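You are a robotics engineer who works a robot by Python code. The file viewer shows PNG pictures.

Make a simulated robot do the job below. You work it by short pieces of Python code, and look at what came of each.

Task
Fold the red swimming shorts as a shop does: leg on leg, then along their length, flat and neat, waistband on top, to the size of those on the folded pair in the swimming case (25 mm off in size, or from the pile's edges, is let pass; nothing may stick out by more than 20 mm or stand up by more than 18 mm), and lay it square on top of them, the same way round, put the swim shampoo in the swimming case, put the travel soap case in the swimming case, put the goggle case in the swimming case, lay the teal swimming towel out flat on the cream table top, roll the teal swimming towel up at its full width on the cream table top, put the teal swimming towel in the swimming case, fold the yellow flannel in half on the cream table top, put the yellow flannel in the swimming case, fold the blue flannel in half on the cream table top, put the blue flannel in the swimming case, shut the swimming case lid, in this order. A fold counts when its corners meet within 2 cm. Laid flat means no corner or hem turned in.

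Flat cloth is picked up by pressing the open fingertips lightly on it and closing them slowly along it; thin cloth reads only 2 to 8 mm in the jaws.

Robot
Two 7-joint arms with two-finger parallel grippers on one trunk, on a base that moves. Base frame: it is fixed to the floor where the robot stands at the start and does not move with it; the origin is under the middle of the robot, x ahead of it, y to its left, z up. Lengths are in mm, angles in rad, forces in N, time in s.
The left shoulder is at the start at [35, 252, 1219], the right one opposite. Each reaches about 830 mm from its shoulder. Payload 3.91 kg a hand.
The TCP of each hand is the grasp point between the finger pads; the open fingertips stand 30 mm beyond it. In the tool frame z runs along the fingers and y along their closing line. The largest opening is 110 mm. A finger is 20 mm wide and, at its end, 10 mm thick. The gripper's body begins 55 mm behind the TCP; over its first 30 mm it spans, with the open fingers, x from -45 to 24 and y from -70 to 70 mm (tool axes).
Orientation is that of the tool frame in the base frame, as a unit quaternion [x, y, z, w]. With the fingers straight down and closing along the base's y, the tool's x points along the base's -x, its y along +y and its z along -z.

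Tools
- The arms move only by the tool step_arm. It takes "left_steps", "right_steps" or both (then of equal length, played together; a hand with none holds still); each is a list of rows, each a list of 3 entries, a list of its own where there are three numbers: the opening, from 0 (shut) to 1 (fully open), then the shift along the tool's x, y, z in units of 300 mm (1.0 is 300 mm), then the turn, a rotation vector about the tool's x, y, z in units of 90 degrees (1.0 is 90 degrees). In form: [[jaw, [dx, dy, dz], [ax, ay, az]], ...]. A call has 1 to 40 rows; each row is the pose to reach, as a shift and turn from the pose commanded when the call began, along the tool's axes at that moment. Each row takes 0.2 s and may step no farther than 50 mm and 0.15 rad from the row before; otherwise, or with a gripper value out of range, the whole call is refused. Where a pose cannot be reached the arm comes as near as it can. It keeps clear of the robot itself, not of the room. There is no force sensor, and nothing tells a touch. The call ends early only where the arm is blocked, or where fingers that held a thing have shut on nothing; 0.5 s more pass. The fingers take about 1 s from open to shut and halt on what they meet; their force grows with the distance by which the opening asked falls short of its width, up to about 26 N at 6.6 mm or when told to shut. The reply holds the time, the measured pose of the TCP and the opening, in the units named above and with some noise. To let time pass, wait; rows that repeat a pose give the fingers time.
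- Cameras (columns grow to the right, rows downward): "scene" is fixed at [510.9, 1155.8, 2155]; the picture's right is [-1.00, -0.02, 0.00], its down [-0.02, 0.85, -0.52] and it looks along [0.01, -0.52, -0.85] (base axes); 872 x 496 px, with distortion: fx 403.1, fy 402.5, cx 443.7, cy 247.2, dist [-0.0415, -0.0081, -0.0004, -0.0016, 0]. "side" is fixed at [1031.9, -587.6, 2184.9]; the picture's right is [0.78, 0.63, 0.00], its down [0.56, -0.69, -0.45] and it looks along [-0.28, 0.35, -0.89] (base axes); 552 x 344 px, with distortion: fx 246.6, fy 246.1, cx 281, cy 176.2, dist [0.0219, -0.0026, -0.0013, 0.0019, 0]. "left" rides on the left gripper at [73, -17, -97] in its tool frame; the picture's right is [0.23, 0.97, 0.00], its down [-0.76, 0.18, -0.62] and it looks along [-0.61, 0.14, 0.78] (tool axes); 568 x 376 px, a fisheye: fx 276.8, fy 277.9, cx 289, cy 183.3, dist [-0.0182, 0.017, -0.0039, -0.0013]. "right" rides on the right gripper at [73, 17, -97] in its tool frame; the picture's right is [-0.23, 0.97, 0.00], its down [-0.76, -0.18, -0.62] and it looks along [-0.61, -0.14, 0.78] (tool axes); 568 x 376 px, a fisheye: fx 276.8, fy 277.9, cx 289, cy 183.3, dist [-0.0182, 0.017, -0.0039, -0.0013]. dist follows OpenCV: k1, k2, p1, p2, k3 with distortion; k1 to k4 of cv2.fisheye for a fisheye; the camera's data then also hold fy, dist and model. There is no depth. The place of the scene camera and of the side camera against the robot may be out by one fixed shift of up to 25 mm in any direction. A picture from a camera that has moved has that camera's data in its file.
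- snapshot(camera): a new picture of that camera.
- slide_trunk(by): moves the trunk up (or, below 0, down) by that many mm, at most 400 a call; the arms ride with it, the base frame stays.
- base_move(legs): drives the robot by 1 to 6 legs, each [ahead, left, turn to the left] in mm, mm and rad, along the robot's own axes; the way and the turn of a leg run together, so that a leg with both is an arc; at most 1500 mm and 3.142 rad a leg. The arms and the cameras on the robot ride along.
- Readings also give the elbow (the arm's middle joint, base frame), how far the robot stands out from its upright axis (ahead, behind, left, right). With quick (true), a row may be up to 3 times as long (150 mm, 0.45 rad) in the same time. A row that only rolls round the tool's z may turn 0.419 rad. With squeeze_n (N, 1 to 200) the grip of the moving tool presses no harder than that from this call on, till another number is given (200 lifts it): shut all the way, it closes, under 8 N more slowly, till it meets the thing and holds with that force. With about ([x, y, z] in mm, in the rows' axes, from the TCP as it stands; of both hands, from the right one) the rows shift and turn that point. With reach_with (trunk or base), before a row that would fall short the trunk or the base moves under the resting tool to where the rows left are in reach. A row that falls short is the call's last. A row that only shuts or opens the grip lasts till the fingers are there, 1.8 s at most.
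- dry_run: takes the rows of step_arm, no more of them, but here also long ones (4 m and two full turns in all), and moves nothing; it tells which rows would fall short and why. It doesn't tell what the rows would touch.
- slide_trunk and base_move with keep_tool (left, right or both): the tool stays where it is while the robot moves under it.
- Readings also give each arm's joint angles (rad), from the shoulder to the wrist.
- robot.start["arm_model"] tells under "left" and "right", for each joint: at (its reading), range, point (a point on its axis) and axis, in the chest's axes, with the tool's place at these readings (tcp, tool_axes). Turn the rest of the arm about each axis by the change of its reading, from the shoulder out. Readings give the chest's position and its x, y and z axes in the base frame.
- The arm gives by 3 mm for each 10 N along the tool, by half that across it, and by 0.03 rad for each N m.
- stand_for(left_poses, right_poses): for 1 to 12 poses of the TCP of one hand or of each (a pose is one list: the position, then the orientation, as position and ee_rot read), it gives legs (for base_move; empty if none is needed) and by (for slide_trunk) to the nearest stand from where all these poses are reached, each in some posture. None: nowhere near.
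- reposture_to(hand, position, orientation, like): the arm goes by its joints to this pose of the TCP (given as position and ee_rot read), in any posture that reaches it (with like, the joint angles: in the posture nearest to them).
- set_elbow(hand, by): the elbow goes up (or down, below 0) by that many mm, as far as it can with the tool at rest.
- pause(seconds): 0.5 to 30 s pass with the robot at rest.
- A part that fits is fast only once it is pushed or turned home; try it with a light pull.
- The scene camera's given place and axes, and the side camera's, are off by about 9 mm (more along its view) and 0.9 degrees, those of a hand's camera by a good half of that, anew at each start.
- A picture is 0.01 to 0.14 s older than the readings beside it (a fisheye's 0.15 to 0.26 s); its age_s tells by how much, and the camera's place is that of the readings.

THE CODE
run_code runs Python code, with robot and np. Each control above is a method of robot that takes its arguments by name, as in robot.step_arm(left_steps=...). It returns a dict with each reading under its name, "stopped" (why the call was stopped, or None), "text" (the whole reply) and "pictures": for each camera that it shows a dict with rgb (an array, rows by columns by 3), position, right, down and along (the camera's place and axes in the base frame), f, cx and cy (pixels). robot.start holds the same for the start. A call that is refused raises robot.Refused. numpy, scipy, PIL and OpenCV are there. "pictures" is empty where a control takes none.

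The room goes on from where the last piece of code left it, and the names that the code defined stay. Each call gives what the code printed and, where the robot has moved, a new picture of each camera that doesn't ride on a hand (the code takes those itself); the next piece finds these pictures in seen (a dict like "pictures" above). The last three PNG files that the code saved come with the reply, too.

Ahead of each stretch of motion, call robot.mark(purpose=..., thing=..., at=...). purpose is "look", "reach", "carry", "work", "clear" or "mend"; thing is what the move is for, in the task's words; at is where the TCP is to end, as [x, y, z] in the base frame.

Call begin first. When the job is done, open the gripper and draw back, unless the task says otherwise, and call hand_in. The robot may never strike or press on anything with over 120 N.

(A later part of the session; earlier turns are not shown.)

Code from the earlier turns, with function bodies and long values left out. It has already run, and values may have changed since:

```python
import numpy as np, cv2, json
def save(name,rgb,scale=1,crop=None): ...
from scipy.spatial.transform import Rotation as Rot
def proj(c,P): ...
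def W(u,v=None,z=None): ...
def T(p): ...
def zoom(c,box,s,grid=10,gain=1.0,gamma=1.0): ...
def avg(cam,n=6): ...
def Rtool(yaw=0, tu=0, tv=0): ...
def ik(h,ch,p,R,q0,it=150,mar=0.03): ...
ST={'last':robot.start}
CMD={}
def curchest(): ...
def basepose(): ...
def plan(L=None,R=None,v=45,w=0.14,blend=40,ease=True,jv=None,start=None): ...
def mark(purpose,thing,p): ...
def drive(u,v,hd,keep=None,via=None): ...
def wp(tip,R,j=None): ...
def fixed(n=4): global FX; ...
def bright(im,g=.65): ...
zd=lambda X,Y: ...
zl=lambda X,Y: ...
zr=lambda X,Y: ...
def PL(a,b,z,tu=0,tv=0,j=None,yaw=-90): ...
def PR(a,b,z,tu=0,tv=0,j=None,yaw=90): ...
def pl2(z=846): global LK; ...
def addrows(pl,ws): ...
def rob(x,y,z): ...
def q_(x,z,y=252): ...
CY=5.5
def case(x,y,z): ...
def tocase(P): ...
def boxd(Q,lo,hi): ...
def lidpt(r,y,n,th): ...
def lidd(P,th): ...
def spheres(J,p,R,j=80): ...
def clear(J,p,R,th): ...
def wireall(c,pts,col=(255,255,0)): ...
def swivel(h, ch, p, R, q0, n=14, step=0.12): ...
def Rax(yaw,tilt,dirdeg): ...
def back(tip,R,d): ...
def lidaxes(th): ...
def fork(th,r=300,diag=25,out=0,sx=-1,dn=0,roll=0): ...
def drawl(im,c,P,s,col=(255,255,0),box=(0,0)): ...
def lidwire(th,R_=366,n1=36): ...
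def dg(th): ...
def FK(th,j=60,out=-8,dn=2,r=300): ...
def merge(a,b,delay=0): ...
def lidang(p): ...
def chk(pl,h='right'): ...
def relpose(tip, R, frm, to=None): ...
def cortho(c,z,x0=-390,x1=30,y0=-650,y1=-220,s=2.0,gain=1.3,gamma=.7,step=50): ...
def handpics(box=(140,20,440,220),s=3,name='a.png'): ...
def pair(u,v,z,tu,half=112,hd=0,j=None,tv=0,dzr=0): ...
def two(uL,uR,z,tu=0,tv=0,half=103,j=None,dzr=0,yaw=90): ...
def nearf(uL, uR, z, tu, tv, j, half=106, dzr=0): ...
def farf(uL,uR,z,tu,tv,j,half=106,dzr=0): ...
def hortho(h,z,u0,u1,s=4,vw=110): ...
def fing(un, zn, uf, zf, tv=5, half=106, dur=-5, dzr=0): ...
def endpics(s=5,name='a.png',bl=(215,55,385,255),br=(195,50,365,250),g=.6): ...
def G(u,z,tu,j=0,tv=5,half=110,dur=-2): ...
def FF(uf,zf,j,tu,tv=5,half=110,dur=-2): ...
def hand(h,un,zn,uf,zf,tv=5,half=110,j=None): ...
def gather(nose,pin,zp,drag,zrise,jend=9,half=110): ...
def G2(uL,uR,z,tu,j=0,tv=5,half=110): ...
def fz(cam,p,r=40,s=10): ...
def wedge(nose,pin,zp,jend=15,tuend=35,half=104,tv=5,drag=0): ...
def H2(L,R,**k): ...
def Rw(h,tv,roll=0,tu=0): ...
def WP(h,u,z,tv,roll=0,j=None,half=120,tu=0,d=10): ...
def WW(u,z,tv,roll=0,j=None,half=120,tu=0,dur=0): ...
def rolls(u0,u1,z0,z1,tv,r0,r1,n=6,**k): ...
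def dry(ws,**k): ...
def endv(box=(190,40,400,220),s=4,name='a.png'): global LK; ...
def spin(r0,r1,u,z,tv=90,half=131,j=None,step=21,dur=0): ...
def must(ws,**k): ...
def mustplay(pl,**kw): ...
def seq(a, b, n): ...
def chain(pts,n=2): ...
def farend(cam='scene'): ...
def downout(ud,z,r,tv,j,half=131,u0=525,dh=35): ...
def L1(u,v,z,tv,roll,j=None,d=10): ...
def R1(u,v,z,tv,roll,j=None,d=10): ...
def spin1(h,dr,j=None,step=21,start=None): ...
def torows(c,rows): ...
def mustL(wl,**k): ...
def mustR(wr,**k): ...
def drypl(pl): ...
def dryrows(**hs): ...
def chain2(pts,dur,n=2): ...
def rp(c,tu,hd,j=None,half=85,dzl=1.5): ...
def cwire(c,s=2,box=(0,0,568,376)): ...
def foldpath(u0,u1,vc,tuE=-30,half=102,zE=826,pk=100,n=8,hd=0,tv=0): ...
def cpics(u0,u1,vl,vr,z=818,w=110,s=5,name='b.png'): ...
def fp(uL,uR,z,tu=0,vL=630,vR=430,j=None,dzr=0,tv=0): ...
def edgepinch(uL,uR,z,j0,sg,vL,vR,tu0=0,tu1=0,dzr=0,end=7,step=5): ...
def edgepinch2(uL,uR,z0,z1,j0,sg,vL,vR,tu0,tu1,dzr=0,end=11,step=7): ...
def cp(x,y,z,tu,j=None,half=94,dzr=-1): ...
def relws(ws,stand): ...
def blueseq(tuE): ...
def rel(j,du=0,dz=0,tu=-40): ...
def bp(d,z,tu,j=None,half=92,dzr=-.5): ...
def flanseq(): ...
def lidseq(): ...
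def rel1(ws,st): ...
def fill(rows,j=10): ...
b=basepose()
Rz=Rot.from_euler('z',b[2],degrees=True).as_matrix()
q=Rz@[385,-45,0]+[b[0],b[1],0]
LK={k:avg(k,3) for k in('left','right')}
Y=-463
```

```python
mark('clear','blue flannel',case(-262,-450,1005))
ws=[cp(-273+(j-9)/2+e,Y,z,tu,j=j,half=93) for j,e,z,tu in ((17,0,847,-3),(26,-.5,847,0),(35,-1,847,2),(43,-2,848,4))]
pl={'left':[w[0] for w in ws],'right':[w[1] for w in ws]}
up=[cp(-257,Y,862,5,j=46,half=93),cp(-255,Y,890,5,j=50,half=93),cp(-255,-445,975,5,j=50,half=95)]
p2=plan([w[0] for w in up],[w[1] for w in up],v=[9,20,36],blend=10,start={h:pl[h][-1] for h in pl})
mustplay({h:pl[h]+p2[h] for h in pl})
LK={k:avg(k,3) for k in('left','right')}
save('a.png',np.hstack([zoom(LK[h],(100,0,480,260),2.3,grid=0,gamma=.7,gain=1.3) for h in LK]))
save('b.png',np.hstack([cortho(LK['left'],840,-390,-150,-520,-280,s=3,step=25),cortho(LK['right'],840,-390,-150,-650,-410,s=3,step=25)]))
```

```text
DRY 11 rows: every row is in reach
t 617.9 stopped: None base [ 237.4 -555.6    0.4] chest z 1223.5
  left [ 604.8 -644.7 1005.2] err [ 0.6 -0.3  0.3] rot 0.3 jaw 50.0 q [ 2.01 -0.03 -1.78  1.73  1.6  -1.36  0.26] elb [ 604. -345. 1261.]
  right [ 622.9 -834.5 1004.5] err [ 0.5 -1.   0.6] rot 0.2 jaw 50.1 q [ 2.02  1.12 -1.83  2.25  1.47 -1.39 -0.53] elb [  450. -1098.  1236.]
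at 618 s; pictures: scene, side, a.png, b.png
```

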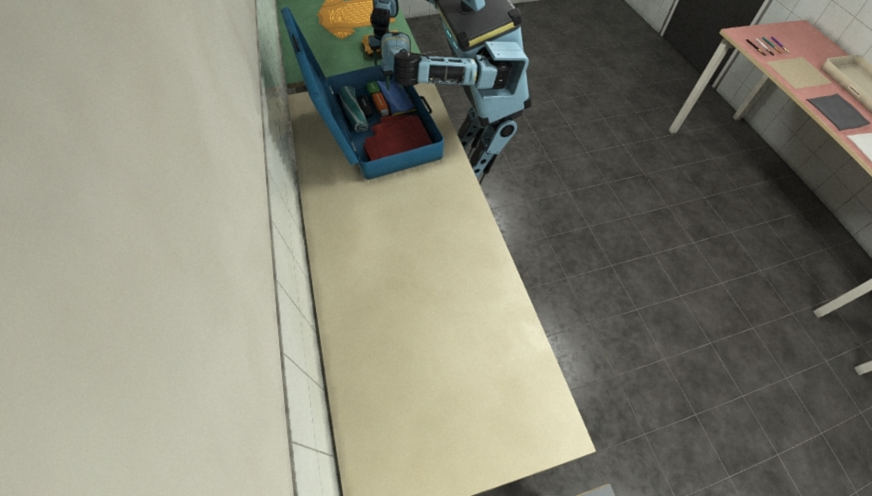

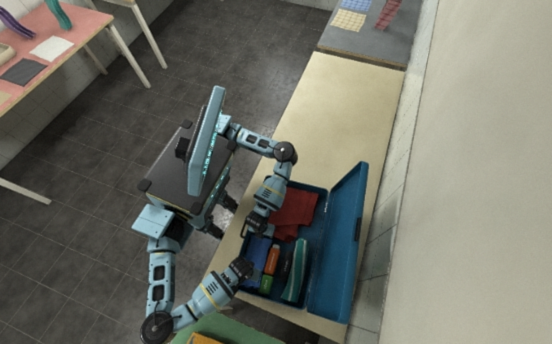

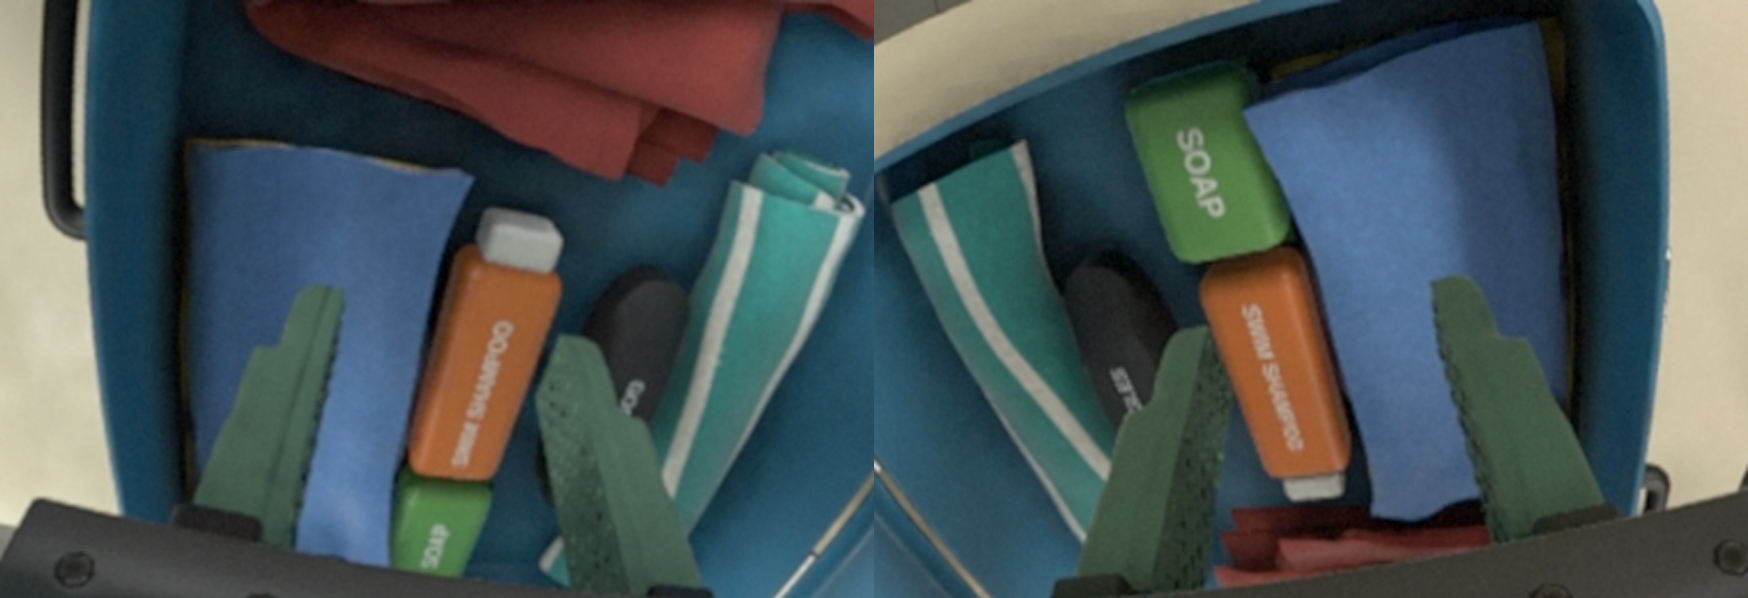

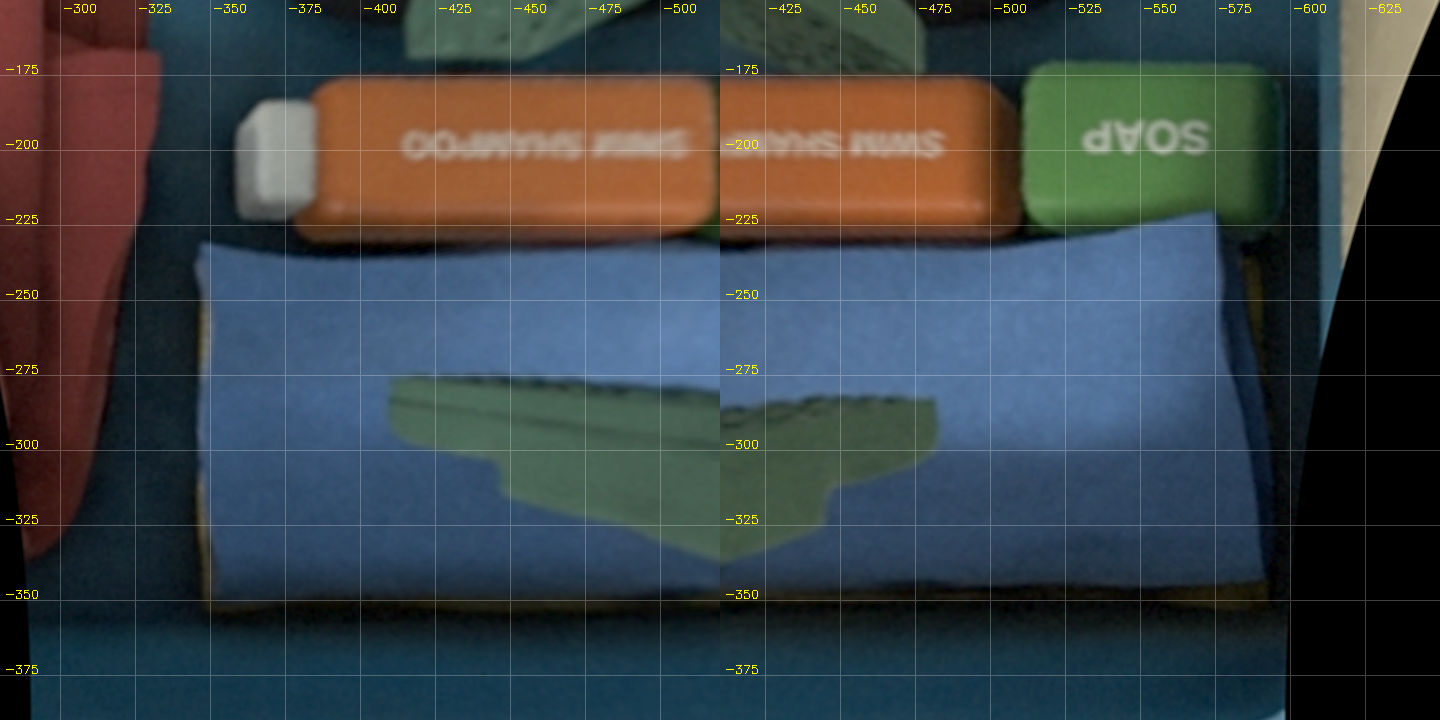

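```python
LK={k:avg(k,8) for k in('left','right')}
def pz(c,p,r,s,g=.55,gain=1.6):
    u,v=proj(c,W(p))[0].astype(int);print(u,v);return zoom(c,(max(u-r,0),max(v-r,0),max(u-r,0)+2*r,max(v-r,0)+2*r),s,grid=10,gamma=g,gain=gain)
save('a.png',np.hstack([pz(LK['right'],case(-245,-578,845),40,11),pz(LK['left'],case(-245,-560,845),40,11)]))
save('b.png',np.hstack([pz(LK['left'],case(-240,-348,842),40,11),pz(LK['right'],case(-240,-360,842),40,11)]))
for h in LK: print(h,tocase(T(LK[h]['position'])).round())
```

```text
283 39
257 227
296 76
319 209
left [[-286. -275. 1099.]]
right [[-281. -618. 1098.]]
at 618 s; pictures: a.png, b.png
```

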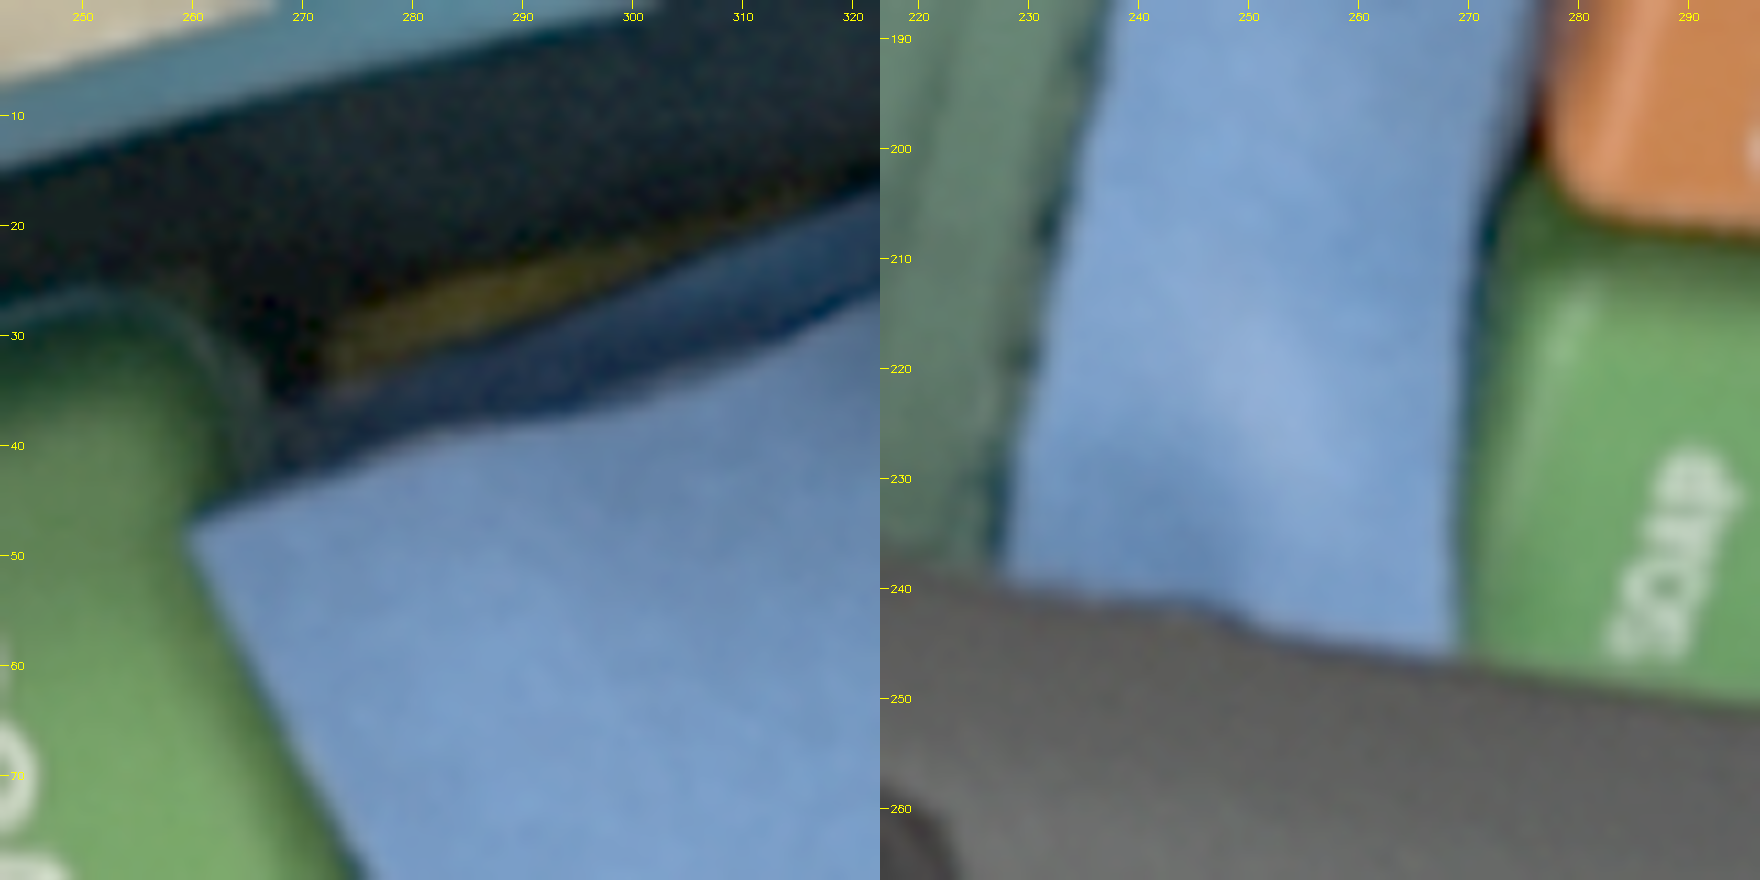

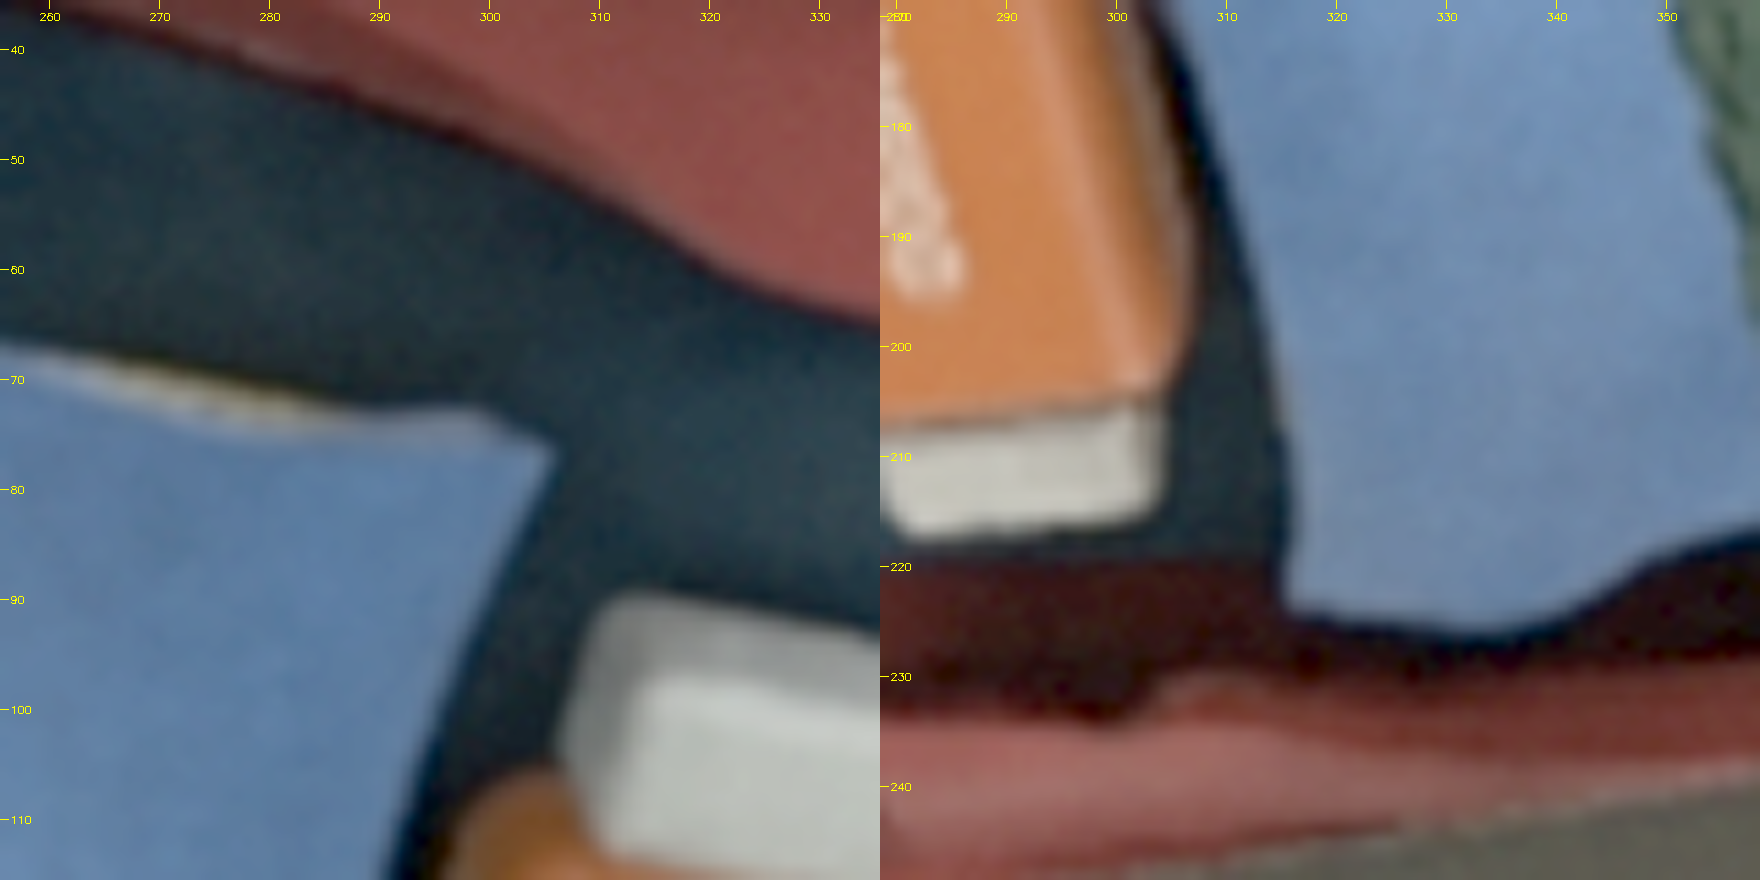

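```python
mark('mend','blue flannel',case(-247,-562,870))
def rt(x,y,z,j=None,tu=3): return wp(case(x,y,z),Rot.from_euler('z',CY,degrees=True).as_matrix()@Rtool(90,tu,0),j)
mustR([rt(-248,-558,900,0),rt(-246,-562,856,0),rt(-246,-562,840,0)],v=[30,22,8],blend=8,jv=20)
LK['right']=avg('right',3)
save('a.png',zoom(LK['right'],(150,40,450,260),4,grid=20,gamma=.6,gain=1.6))
```

```text
DRY 8 rows: every row is in reach
t 619.9 stopped: None base [ 237.3 -555.5    0.4] chest z 1223.5
  left [ 604.7 -644.6 1005.1] err [ 0.4 -0.1  0.2] rot 0.3 jaw 50.0 q [ 2.01 -0.03 -1.78  1.73  1.6  -1.36  0.26] elb [ 604. -345. 1261.]
  right [ 634.6 -855.9  871. ] err [ 0.1 -1.4  1. ] rot 0.2 jaw 0.0 q [ 1.76  1.07 -1.96  2.06  1.23 -1.15 -0.58] elb [  463. -1089.  1187.]
at 620 s; pictures: scene, side, a.png
```

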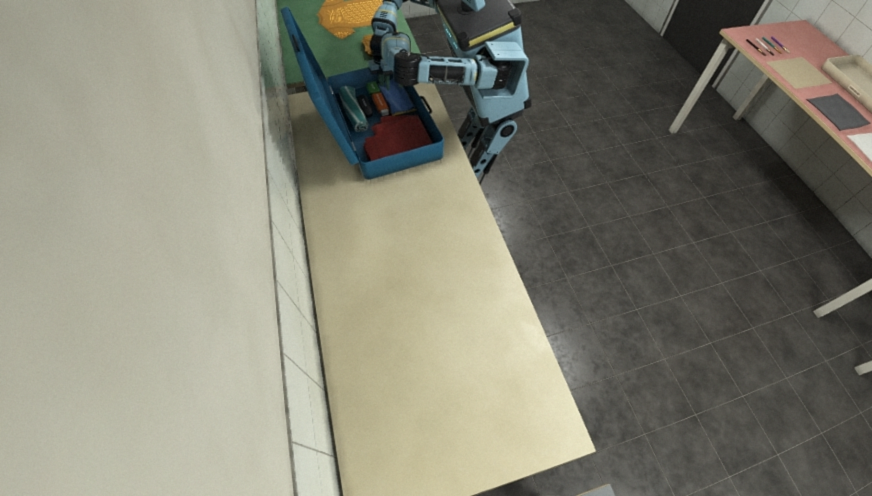

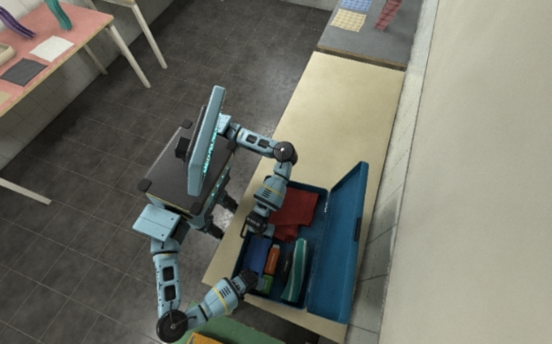

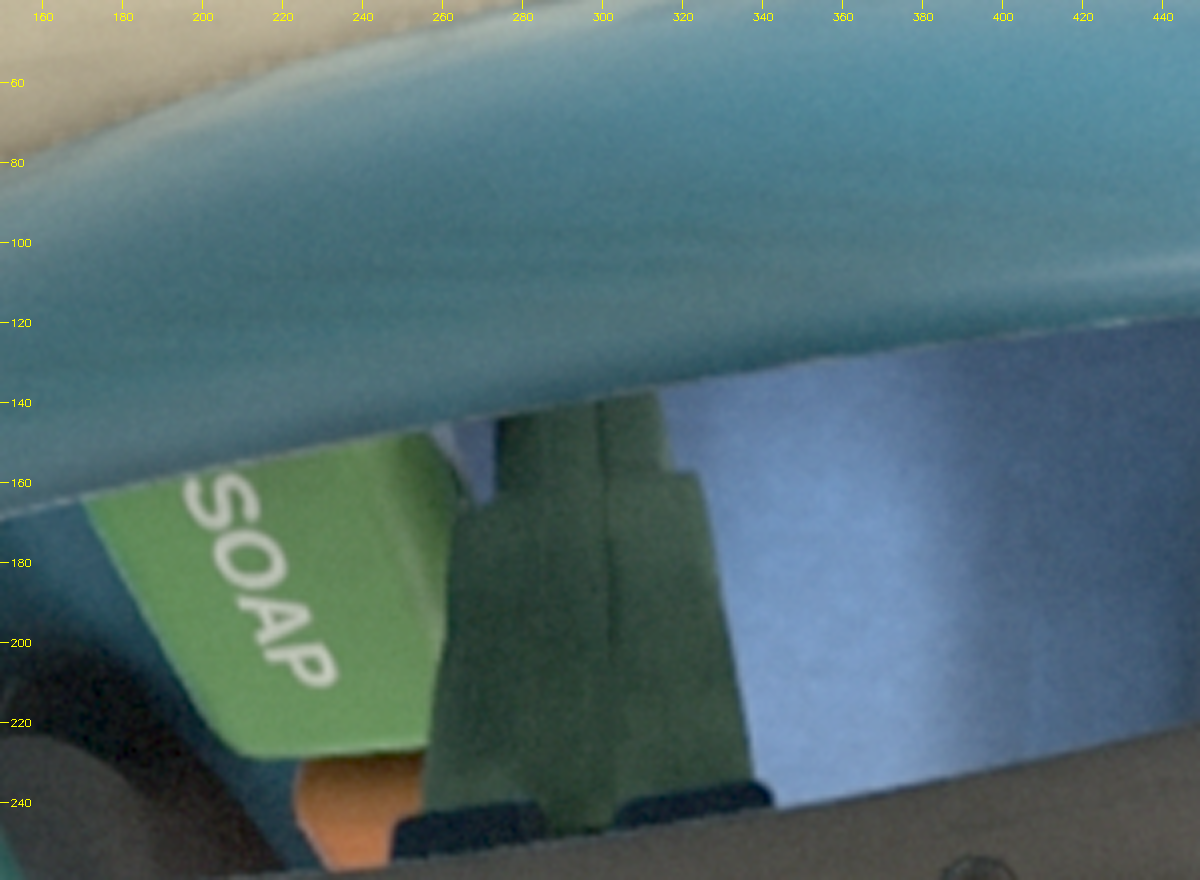

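```python
mustR([rt(-253,-562,839,0),rt(-254,-562,856,0),rt(-256,-545,965,30)],v=[4,10,32],blend=2,jv=20)
LK={k:avg(k,6) for k in('left','right')}
save('a.png',np.hstack([pz(LK['right'],case(-245,-578,845),40,11),pz(LK['left'],case(-245,-560,845),40,11)]))
save('b.png',np.hstack([cortho(LK['left'],840,-390,-150,-520,-280,s=3,step=25),cortho(LK['right'],840,-390,-150,-650,-410,s=3,step=25)]))
```

```text
DRY 8 rows: every row is in reach
t 622.1 stopped: None base [ 237.3 -555.5    0.4] chest z 1223.8
  left [ 604.6 -644.7 1005. ] err [ 0.4 -0.2  0.1] rot 0.3 jaw 50.0 q [ 2.01 -0.03 -1.78  1.73  1.6  -1.36  0.26] elb [ 604. -345. 1261.]
  right [ 623.1 -839.7  995.9] err [ 0.2 -1.1  0.9] rot 0.2 jaw 30.0 q [ 1.98  1.13 -1.82  2.23  1.48 -1.4  -0.56] elb [  449. -1099.  1231.]
277 47
257 227
at 622 s; pictures: scene, side, a.png, b.png
```

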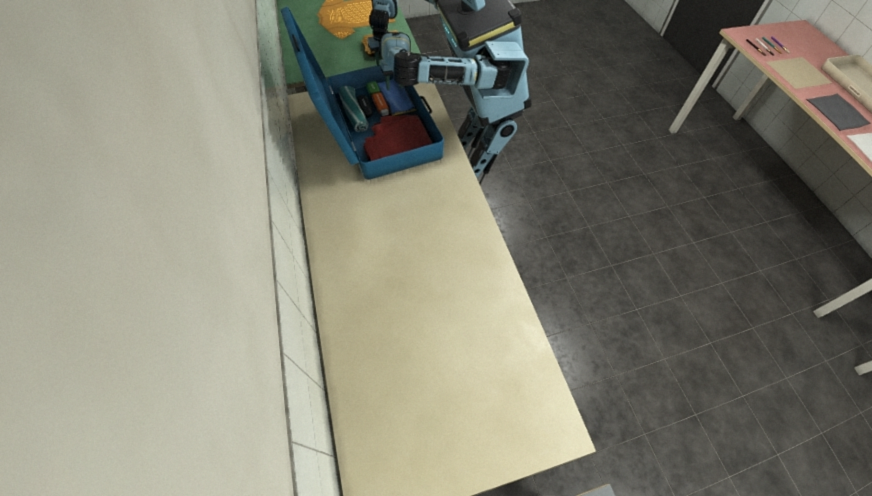

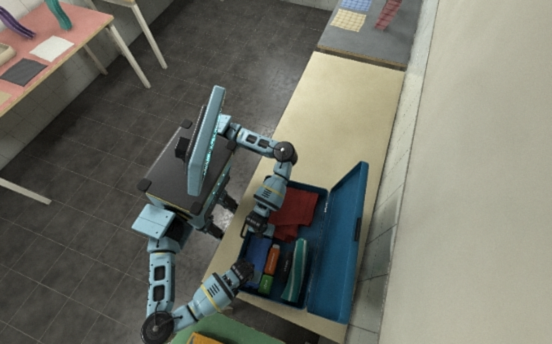

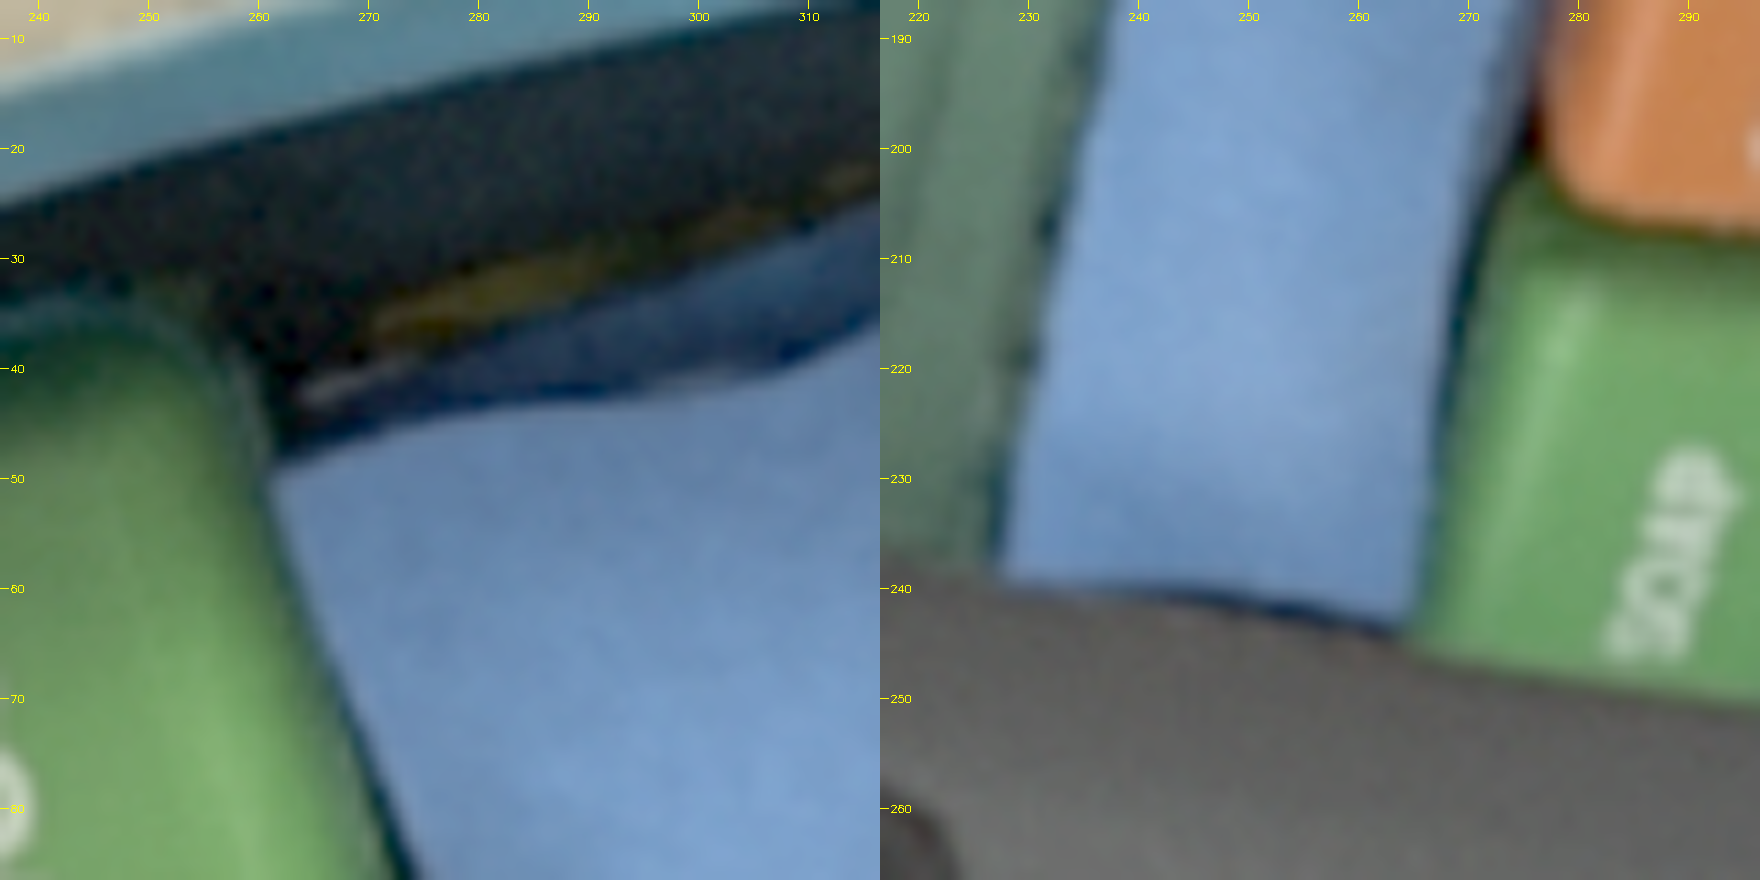

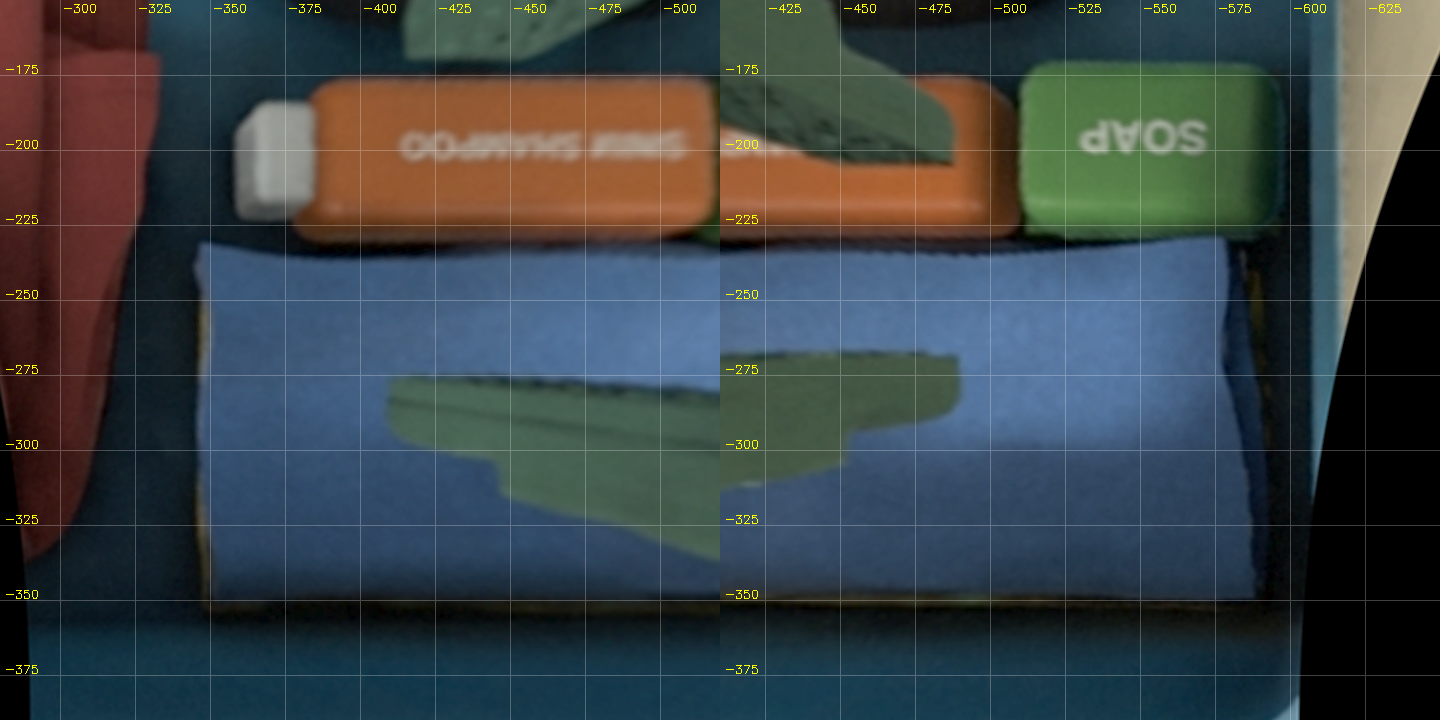

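```python
a=fork(102.5,diag=25,out=85);pre=(a[0],a[1],78)
print('pre',pre[0].round(),tocase(pre[0]).round(),T(pre[1][:,2]).round(2))
def slerpR(A,B,f): return Rot.from_rotvec(Rot.from_matrix(B@A.T).as_rotvec()*f).as_matrix()@A
R0_=CMD['left'][1]
arc=[FK(102.5,76,out=10),FK(102.5,62)]+[FK(th) for th in (90,75,60,45,30,15,6)]+[FK(6,out=45)]
RP=wp((540,-1015,1000),Rtool(90,5,0),60)
for name,mids in {'A':[(np.array([660,-400,1080.]),.3),(np.array([770,-230,1170.]),.7)],'B':[(np.array([700,-430,1080.]),.3),(np.array([790,-250,1170.]),.65)],'C':[(np.array([720,-330,1120.]),.5)]}.items():
    Lw=[(p,slerpR(R0_,pre[1],f),70) for p,f in mids]+[pre]
    pl=plan(Lw,[RP]*len(Lw),v=42,blend=60)
    idx=np.linspace(0,len(pl['left'])-1,14).round().astype(int)
    print(name,len(pl['left']),dryrows(left=[pl['left'][i] for i in idx]+arc,right=[pl['right'][i] for i in idx]+[RP]*len(arc))[:420])
```

```text
pre [ 871. -190. 1217.] [[  51.   77. 1217.]] [ 0.5  -0.86 -0.09]
A 16 every row is in reach
B 17 every row is in reach
C 16 every row is in reach
at 622 s; pictures: scene, side
```

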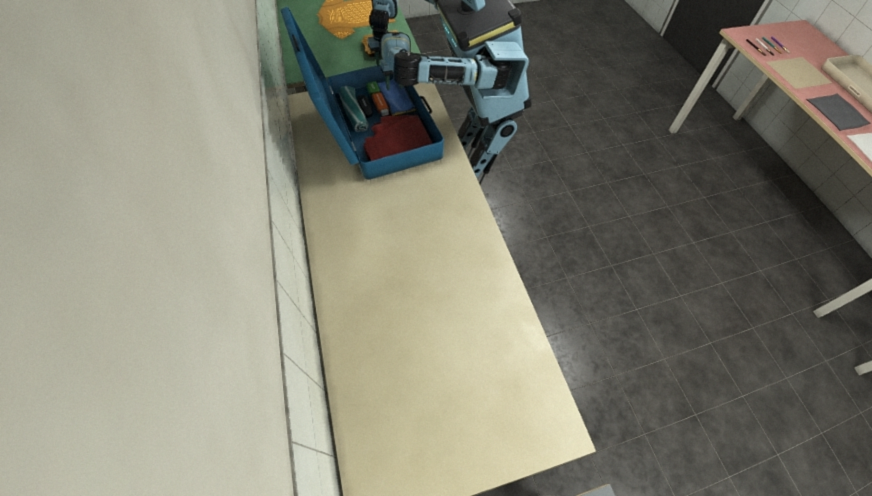

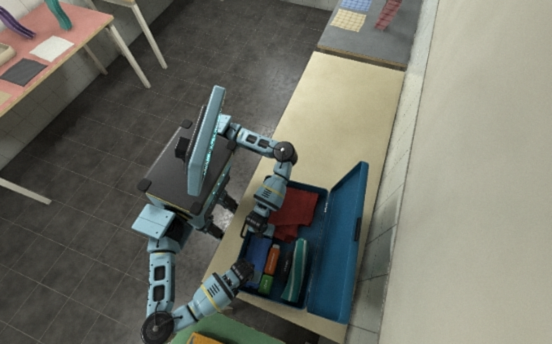

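```python
mids=[(np.array([660,-400,1080.]),.3),(np.array([770,-215,1170.]),.7)]
Lw=[(p,slerpR(R0_,pre[1],f),74) for p,f in mids]+[pre]
pL=plan(Lw,None,v=42,blend=60)['left']
pR=plan(None,[wp((590,-930,995),Rtool(90,4,0),60),RP],v=26,blend=40)['right'];pR+= [pR[-1]]*(len(pL)-len(pR))
def handpts(p,R,j):
    loc=[(x,y,30) for x in(-10,10) for y in(-j/2-10,j/2+10)]+[(x,y,z) for x in(-45,24) for y in(-70,70) for z in(-55,-110)]+[(95,-17,-97),(95,17,-97)]
    return p+np.array([T(R@np.array(l,float)) for l in loc])
print([int(lidd(handpts(*x),102.5).min()) for x in pL])
print('right y max',tocase(handpts(*RP))[:,1].max().round())
mark('reach','swimming case lid',FK(102.5,62)[0])
mustplay({'left':pL,'right':pR})
fixed(4);LK={k:avg(k,3) for k in('left','right')}
im=zoom(LK['left'],(0,0,568,376),2.4,grid=0,gamma=.7,gain=1.2);drawl(im,LK['left'],lidwire(102.5),2.4);save('a.png',im)
save('b.png',np.hstack([bright(cortho(FX['side'],848,-390,30,-650,30,s=1.3)),bright(cortho(FX['scene'],848,-390,30,-650,30,s=1.3))]))
```

```text
[218, 209, 200, 191, 180, 169, 155, 140, 122, 104, 86, 71, 63, 59, 61, 66, 57]
right y max -660.0
DRY 17 rows: every row is in reach
t 626.0 stopped: None base [ 237.3 -555.5    0.4] chest z 1223.4
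  left [ 871.  -190.4 1218. ] err [ 0.  -0.6  1.2] rot 0.4 jaw 77.0 q [ 1.6   1.   -1.04  1.12  2.63 -1.04 -1.07] elb [ 473.  -40. 1180.]
  right [  537.2 -1016.   1030.4] err [-0.1 -1.   0.5] rot 0.2 jaw 60.0 q [ 2.12  1.79 -1.78  2.3   1.51 -1.56 -1.05] elb [  241. -1143.  1200.]
at 626 s; pictures: scene, side, a.png, b.png
```

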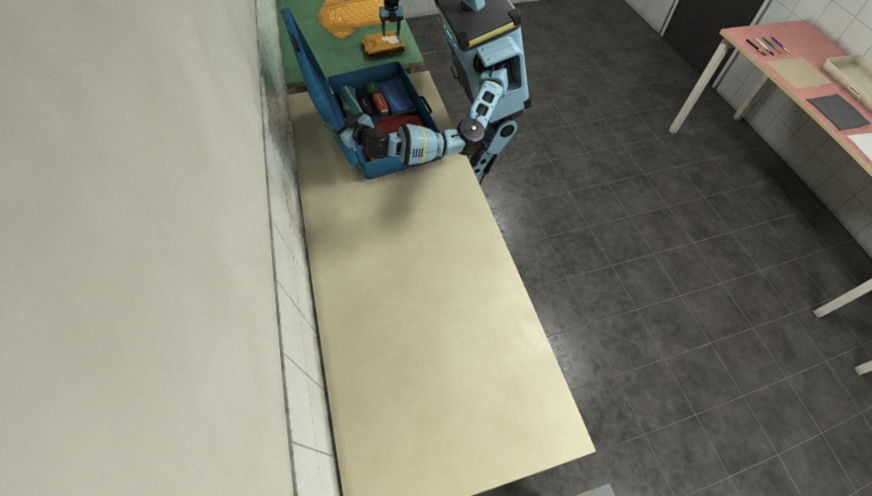

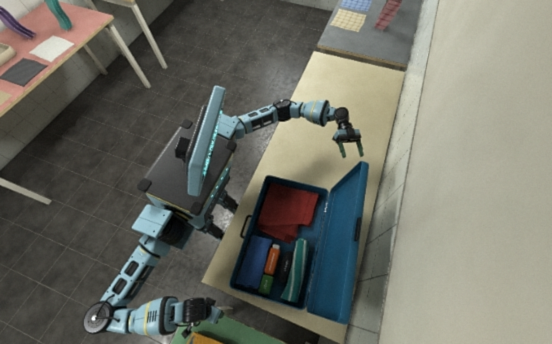

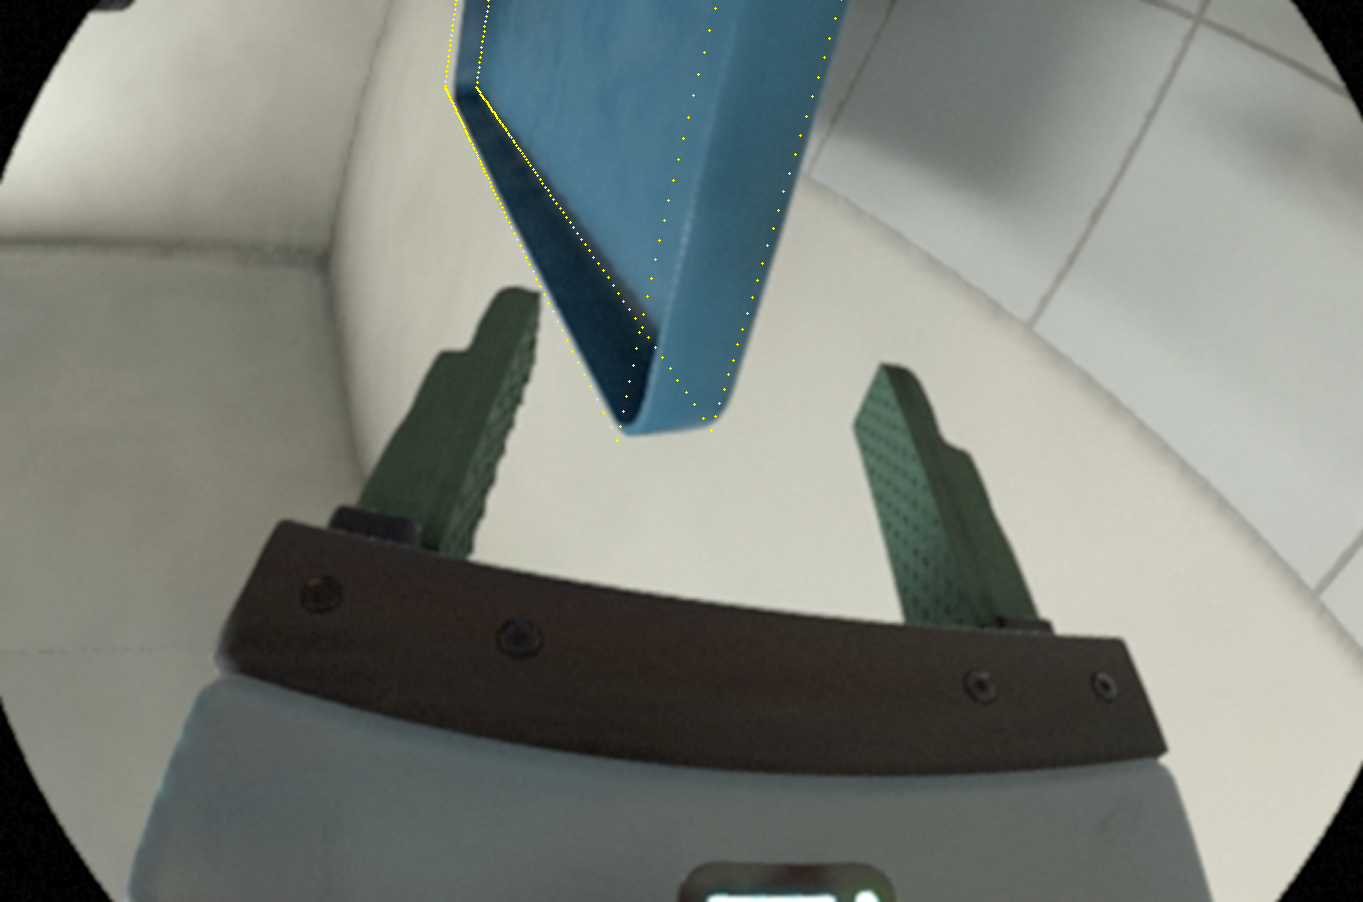

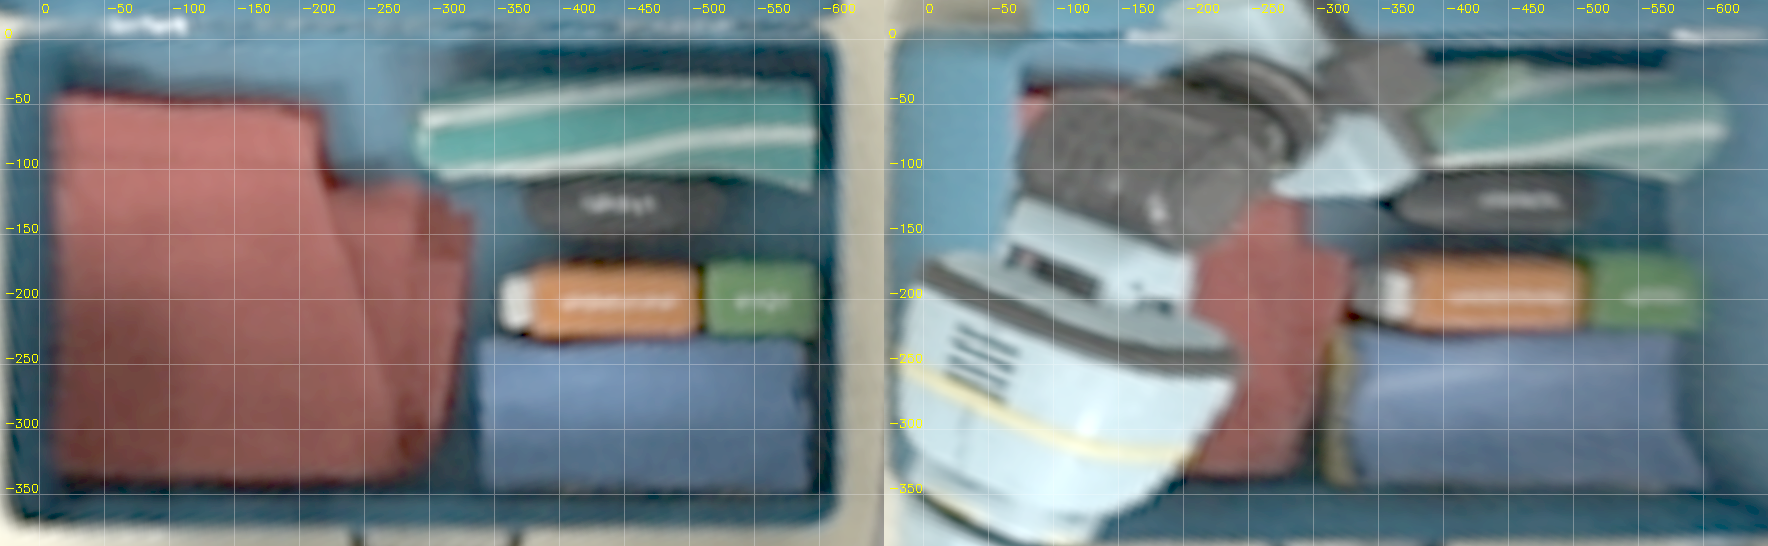

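```python
def FK2(th,eng,diag,j=60,r=315,dn=0):
    _,R=fork(th,r=r,diag=diag);z=T(R[:,2]);y=T(R[:,1]);er,ey,en=lidaxes(th)
    if y@en<0:y=-y
    return lidpt(r,-2.5,dn,th)+z*(eng-30)+y*j/2,R,j
r_=315
ins=[FK(102.5,76,out=10,r=r_,dn=4),FK(102.5,62,r=r_,dn=4)]
arc=[FK(th,r=r_) for th in (96,89,82,76)]+[FK2(*a) for a in [(68,40,19),(61,30,15),(54,24,12),(46,24,8),(38,24,4),(30,24,0),(22,24,-3),(15,24,-6),(9,24,-8)]]
end=[FK2(3,18,-10),FK2(3,-25,-10)]
for w in arc+end: print(tocase(w[0]).round(),end=' ')
print(dryrows(left=ins+arc+end))
ch=curchest();q=np.array(ST['last']['left_joint angles'])
for w in ins+arc+end:
    q,e,J=ik('left',ch,w[0],w[1],q);print(round(e),q.round(2),tocase(J[3]).round(),tocase(J[5]).round())
```

```text
[[  60.   -7. 1231.]] [[  22.   -7. 1235.]] [[ -17.   -7. 1235.]] [[ -50.   -7. 1231.]] [[ -85.   -2. 1224.]] [[-123.    5. 1210.]] [[-158.   10. 1191.]] [[-194.    8. 1167.]] [[-226.    6. 1137.]] [[-254.    3. 1103.]] [[-277.    2. 1066.]] [[-292.    0. 1031.]] [[-302.   -1.  999.]] [[-309.    4.  968.]] [[-309.   46.  976.]] every row is in reach
0 [ 1.64  0.81 -1.01  1.02  2.51 -0.98 -1.01] [[-289.  218. 1177.]] [[  11.  181. 1241.]]
0 [ 1.63  0.76 -0.98  1.    2.46 -0.97 -1.  ] [[-280.  206. 1173.]] [[  19.  165. 1239.]]
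0 [ 1.51  0.87 -0.88  1.26  2.44 -0.86 -1.02] [[-308.  236. 1155.]] [[ -20.  165. 1239.]]
0 [ 1.38  0.96 -0.77  1.46  2.45 -0.78 -1.09] [[-336.  259. 1139.]] [[ -58.  165. 1234.]]
0 [ 1.23  1.02 -0.64  1.62  2.49 -0.75 -1.21] [[-362.  275. 1124.]] [[ -90.  168. 1225.]]
0 [ 1.08  1.05 -0.51  1.73  2.52 -0.73 -1.33] [[-384.  285. 1110.]] [[-118.  169. 1214.]]
0 [ 0.89  1.06 -0.34  1.82  2.56 -0.78 -1.5 ] [[-408.  291. 1093.]] [[-142.  177. 1201.]]
0 [ 0.7   1.06 -0.16  1.89  2.58 -0.87 -1.65] [[-434.  296. 1077.]] [[-166.  189. 1186.]]
0 [ 0.51  1.03  0.01  1.96  2.57 -0.95 -1.77] [[-461.  295. 1057.]] [[-190.  195. 1168.]]
0 [ 0.37  0.96  0.13  2.03  2.52 -1.06 -1.9 ] [[-485.  288. 1034.]] [[-213.  196. 1148.]]
0 [ 0.25  0.89  0.22  2.08  2.44 -1.17 -2.03] [[-509.  277. 1012.]] [[-234.  195. 1127.]]
0 [ 0.15  0.81  0.28  2.12  2.36 -1.27 -2.17] [[-533.  263.  992.]] [[-254.  193. 1103.]]
0 [ 0.06  0.72  0.32  2.15  2.26 -1.37 -2.34] [[-560.  246.  974.]] [[-273.  192. 1075.]]
0 [ 0.    0.65  0.34  2.15  2.17 -1.44 -2.5 ] [[-580.  230.  962.]] [[-287.  189. 1050.]]
0 [-0.04  0.59  0.34  2.14  2.09 -1.49 -2.65] [[-597.  215.  952.]] [[-298.  187. 1026.]]
0 [-0.07  0.54  0.35  2.1   2.01 -1.54 -2.82] [[-611.  202.  945.]] [[-307.  191. 1001.]]
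0 [-0.08  0.57  0.45  2.03  2.09 -1.62 -2.84] [[-610.  214.  954.]] [[-307.  233. 1009.]]
at 626 s; pictures: scene, side
```

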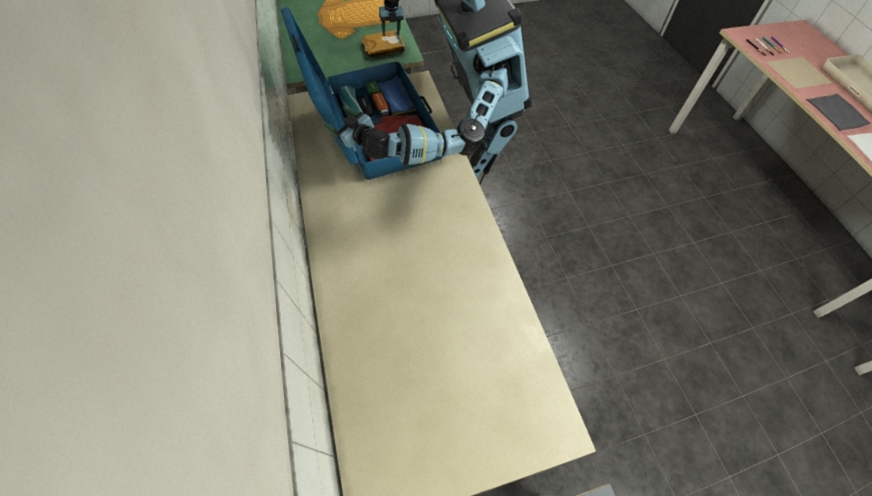

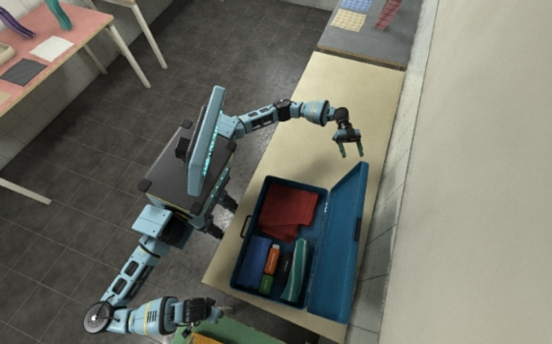

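```python
mustL(ins,v=[24,10],blend=8,jv=9)
LK['left']=avg('left',2)
im=zoom(LK['left'],(0,0,568,376),2.4,grid=0,gamma=.7,gain=1.2);drawl(im,LK['left'],lidwire(102.5),2.4);save('a.png',im)
```

```text
DRY 7 rows: every row is in reach
t 627.7 stopped: None base [ 237.3 -555.5    0.4] chest z 1224.0
  left [ 924.5 -270.6 1222.4] err [ 0.2 -1.3  0.4] rot 0.3 jaw 62.2 q [ 1.6   0.74 -0.92  0.99  2.4  -0.99 -0.98] elb [ 531.  -98. 1168.]
  right [  537.1 -1016.   1030.3] err [-0.2 -1.   0.4] rot 0.2 jaw 60.0 q [ 2.12  1.79 -1.78  2.3   1.51 -1.56 -1.05] elb [  241. -1142.  1201.]
at 628 s; pictures: scene, side, a.png
```

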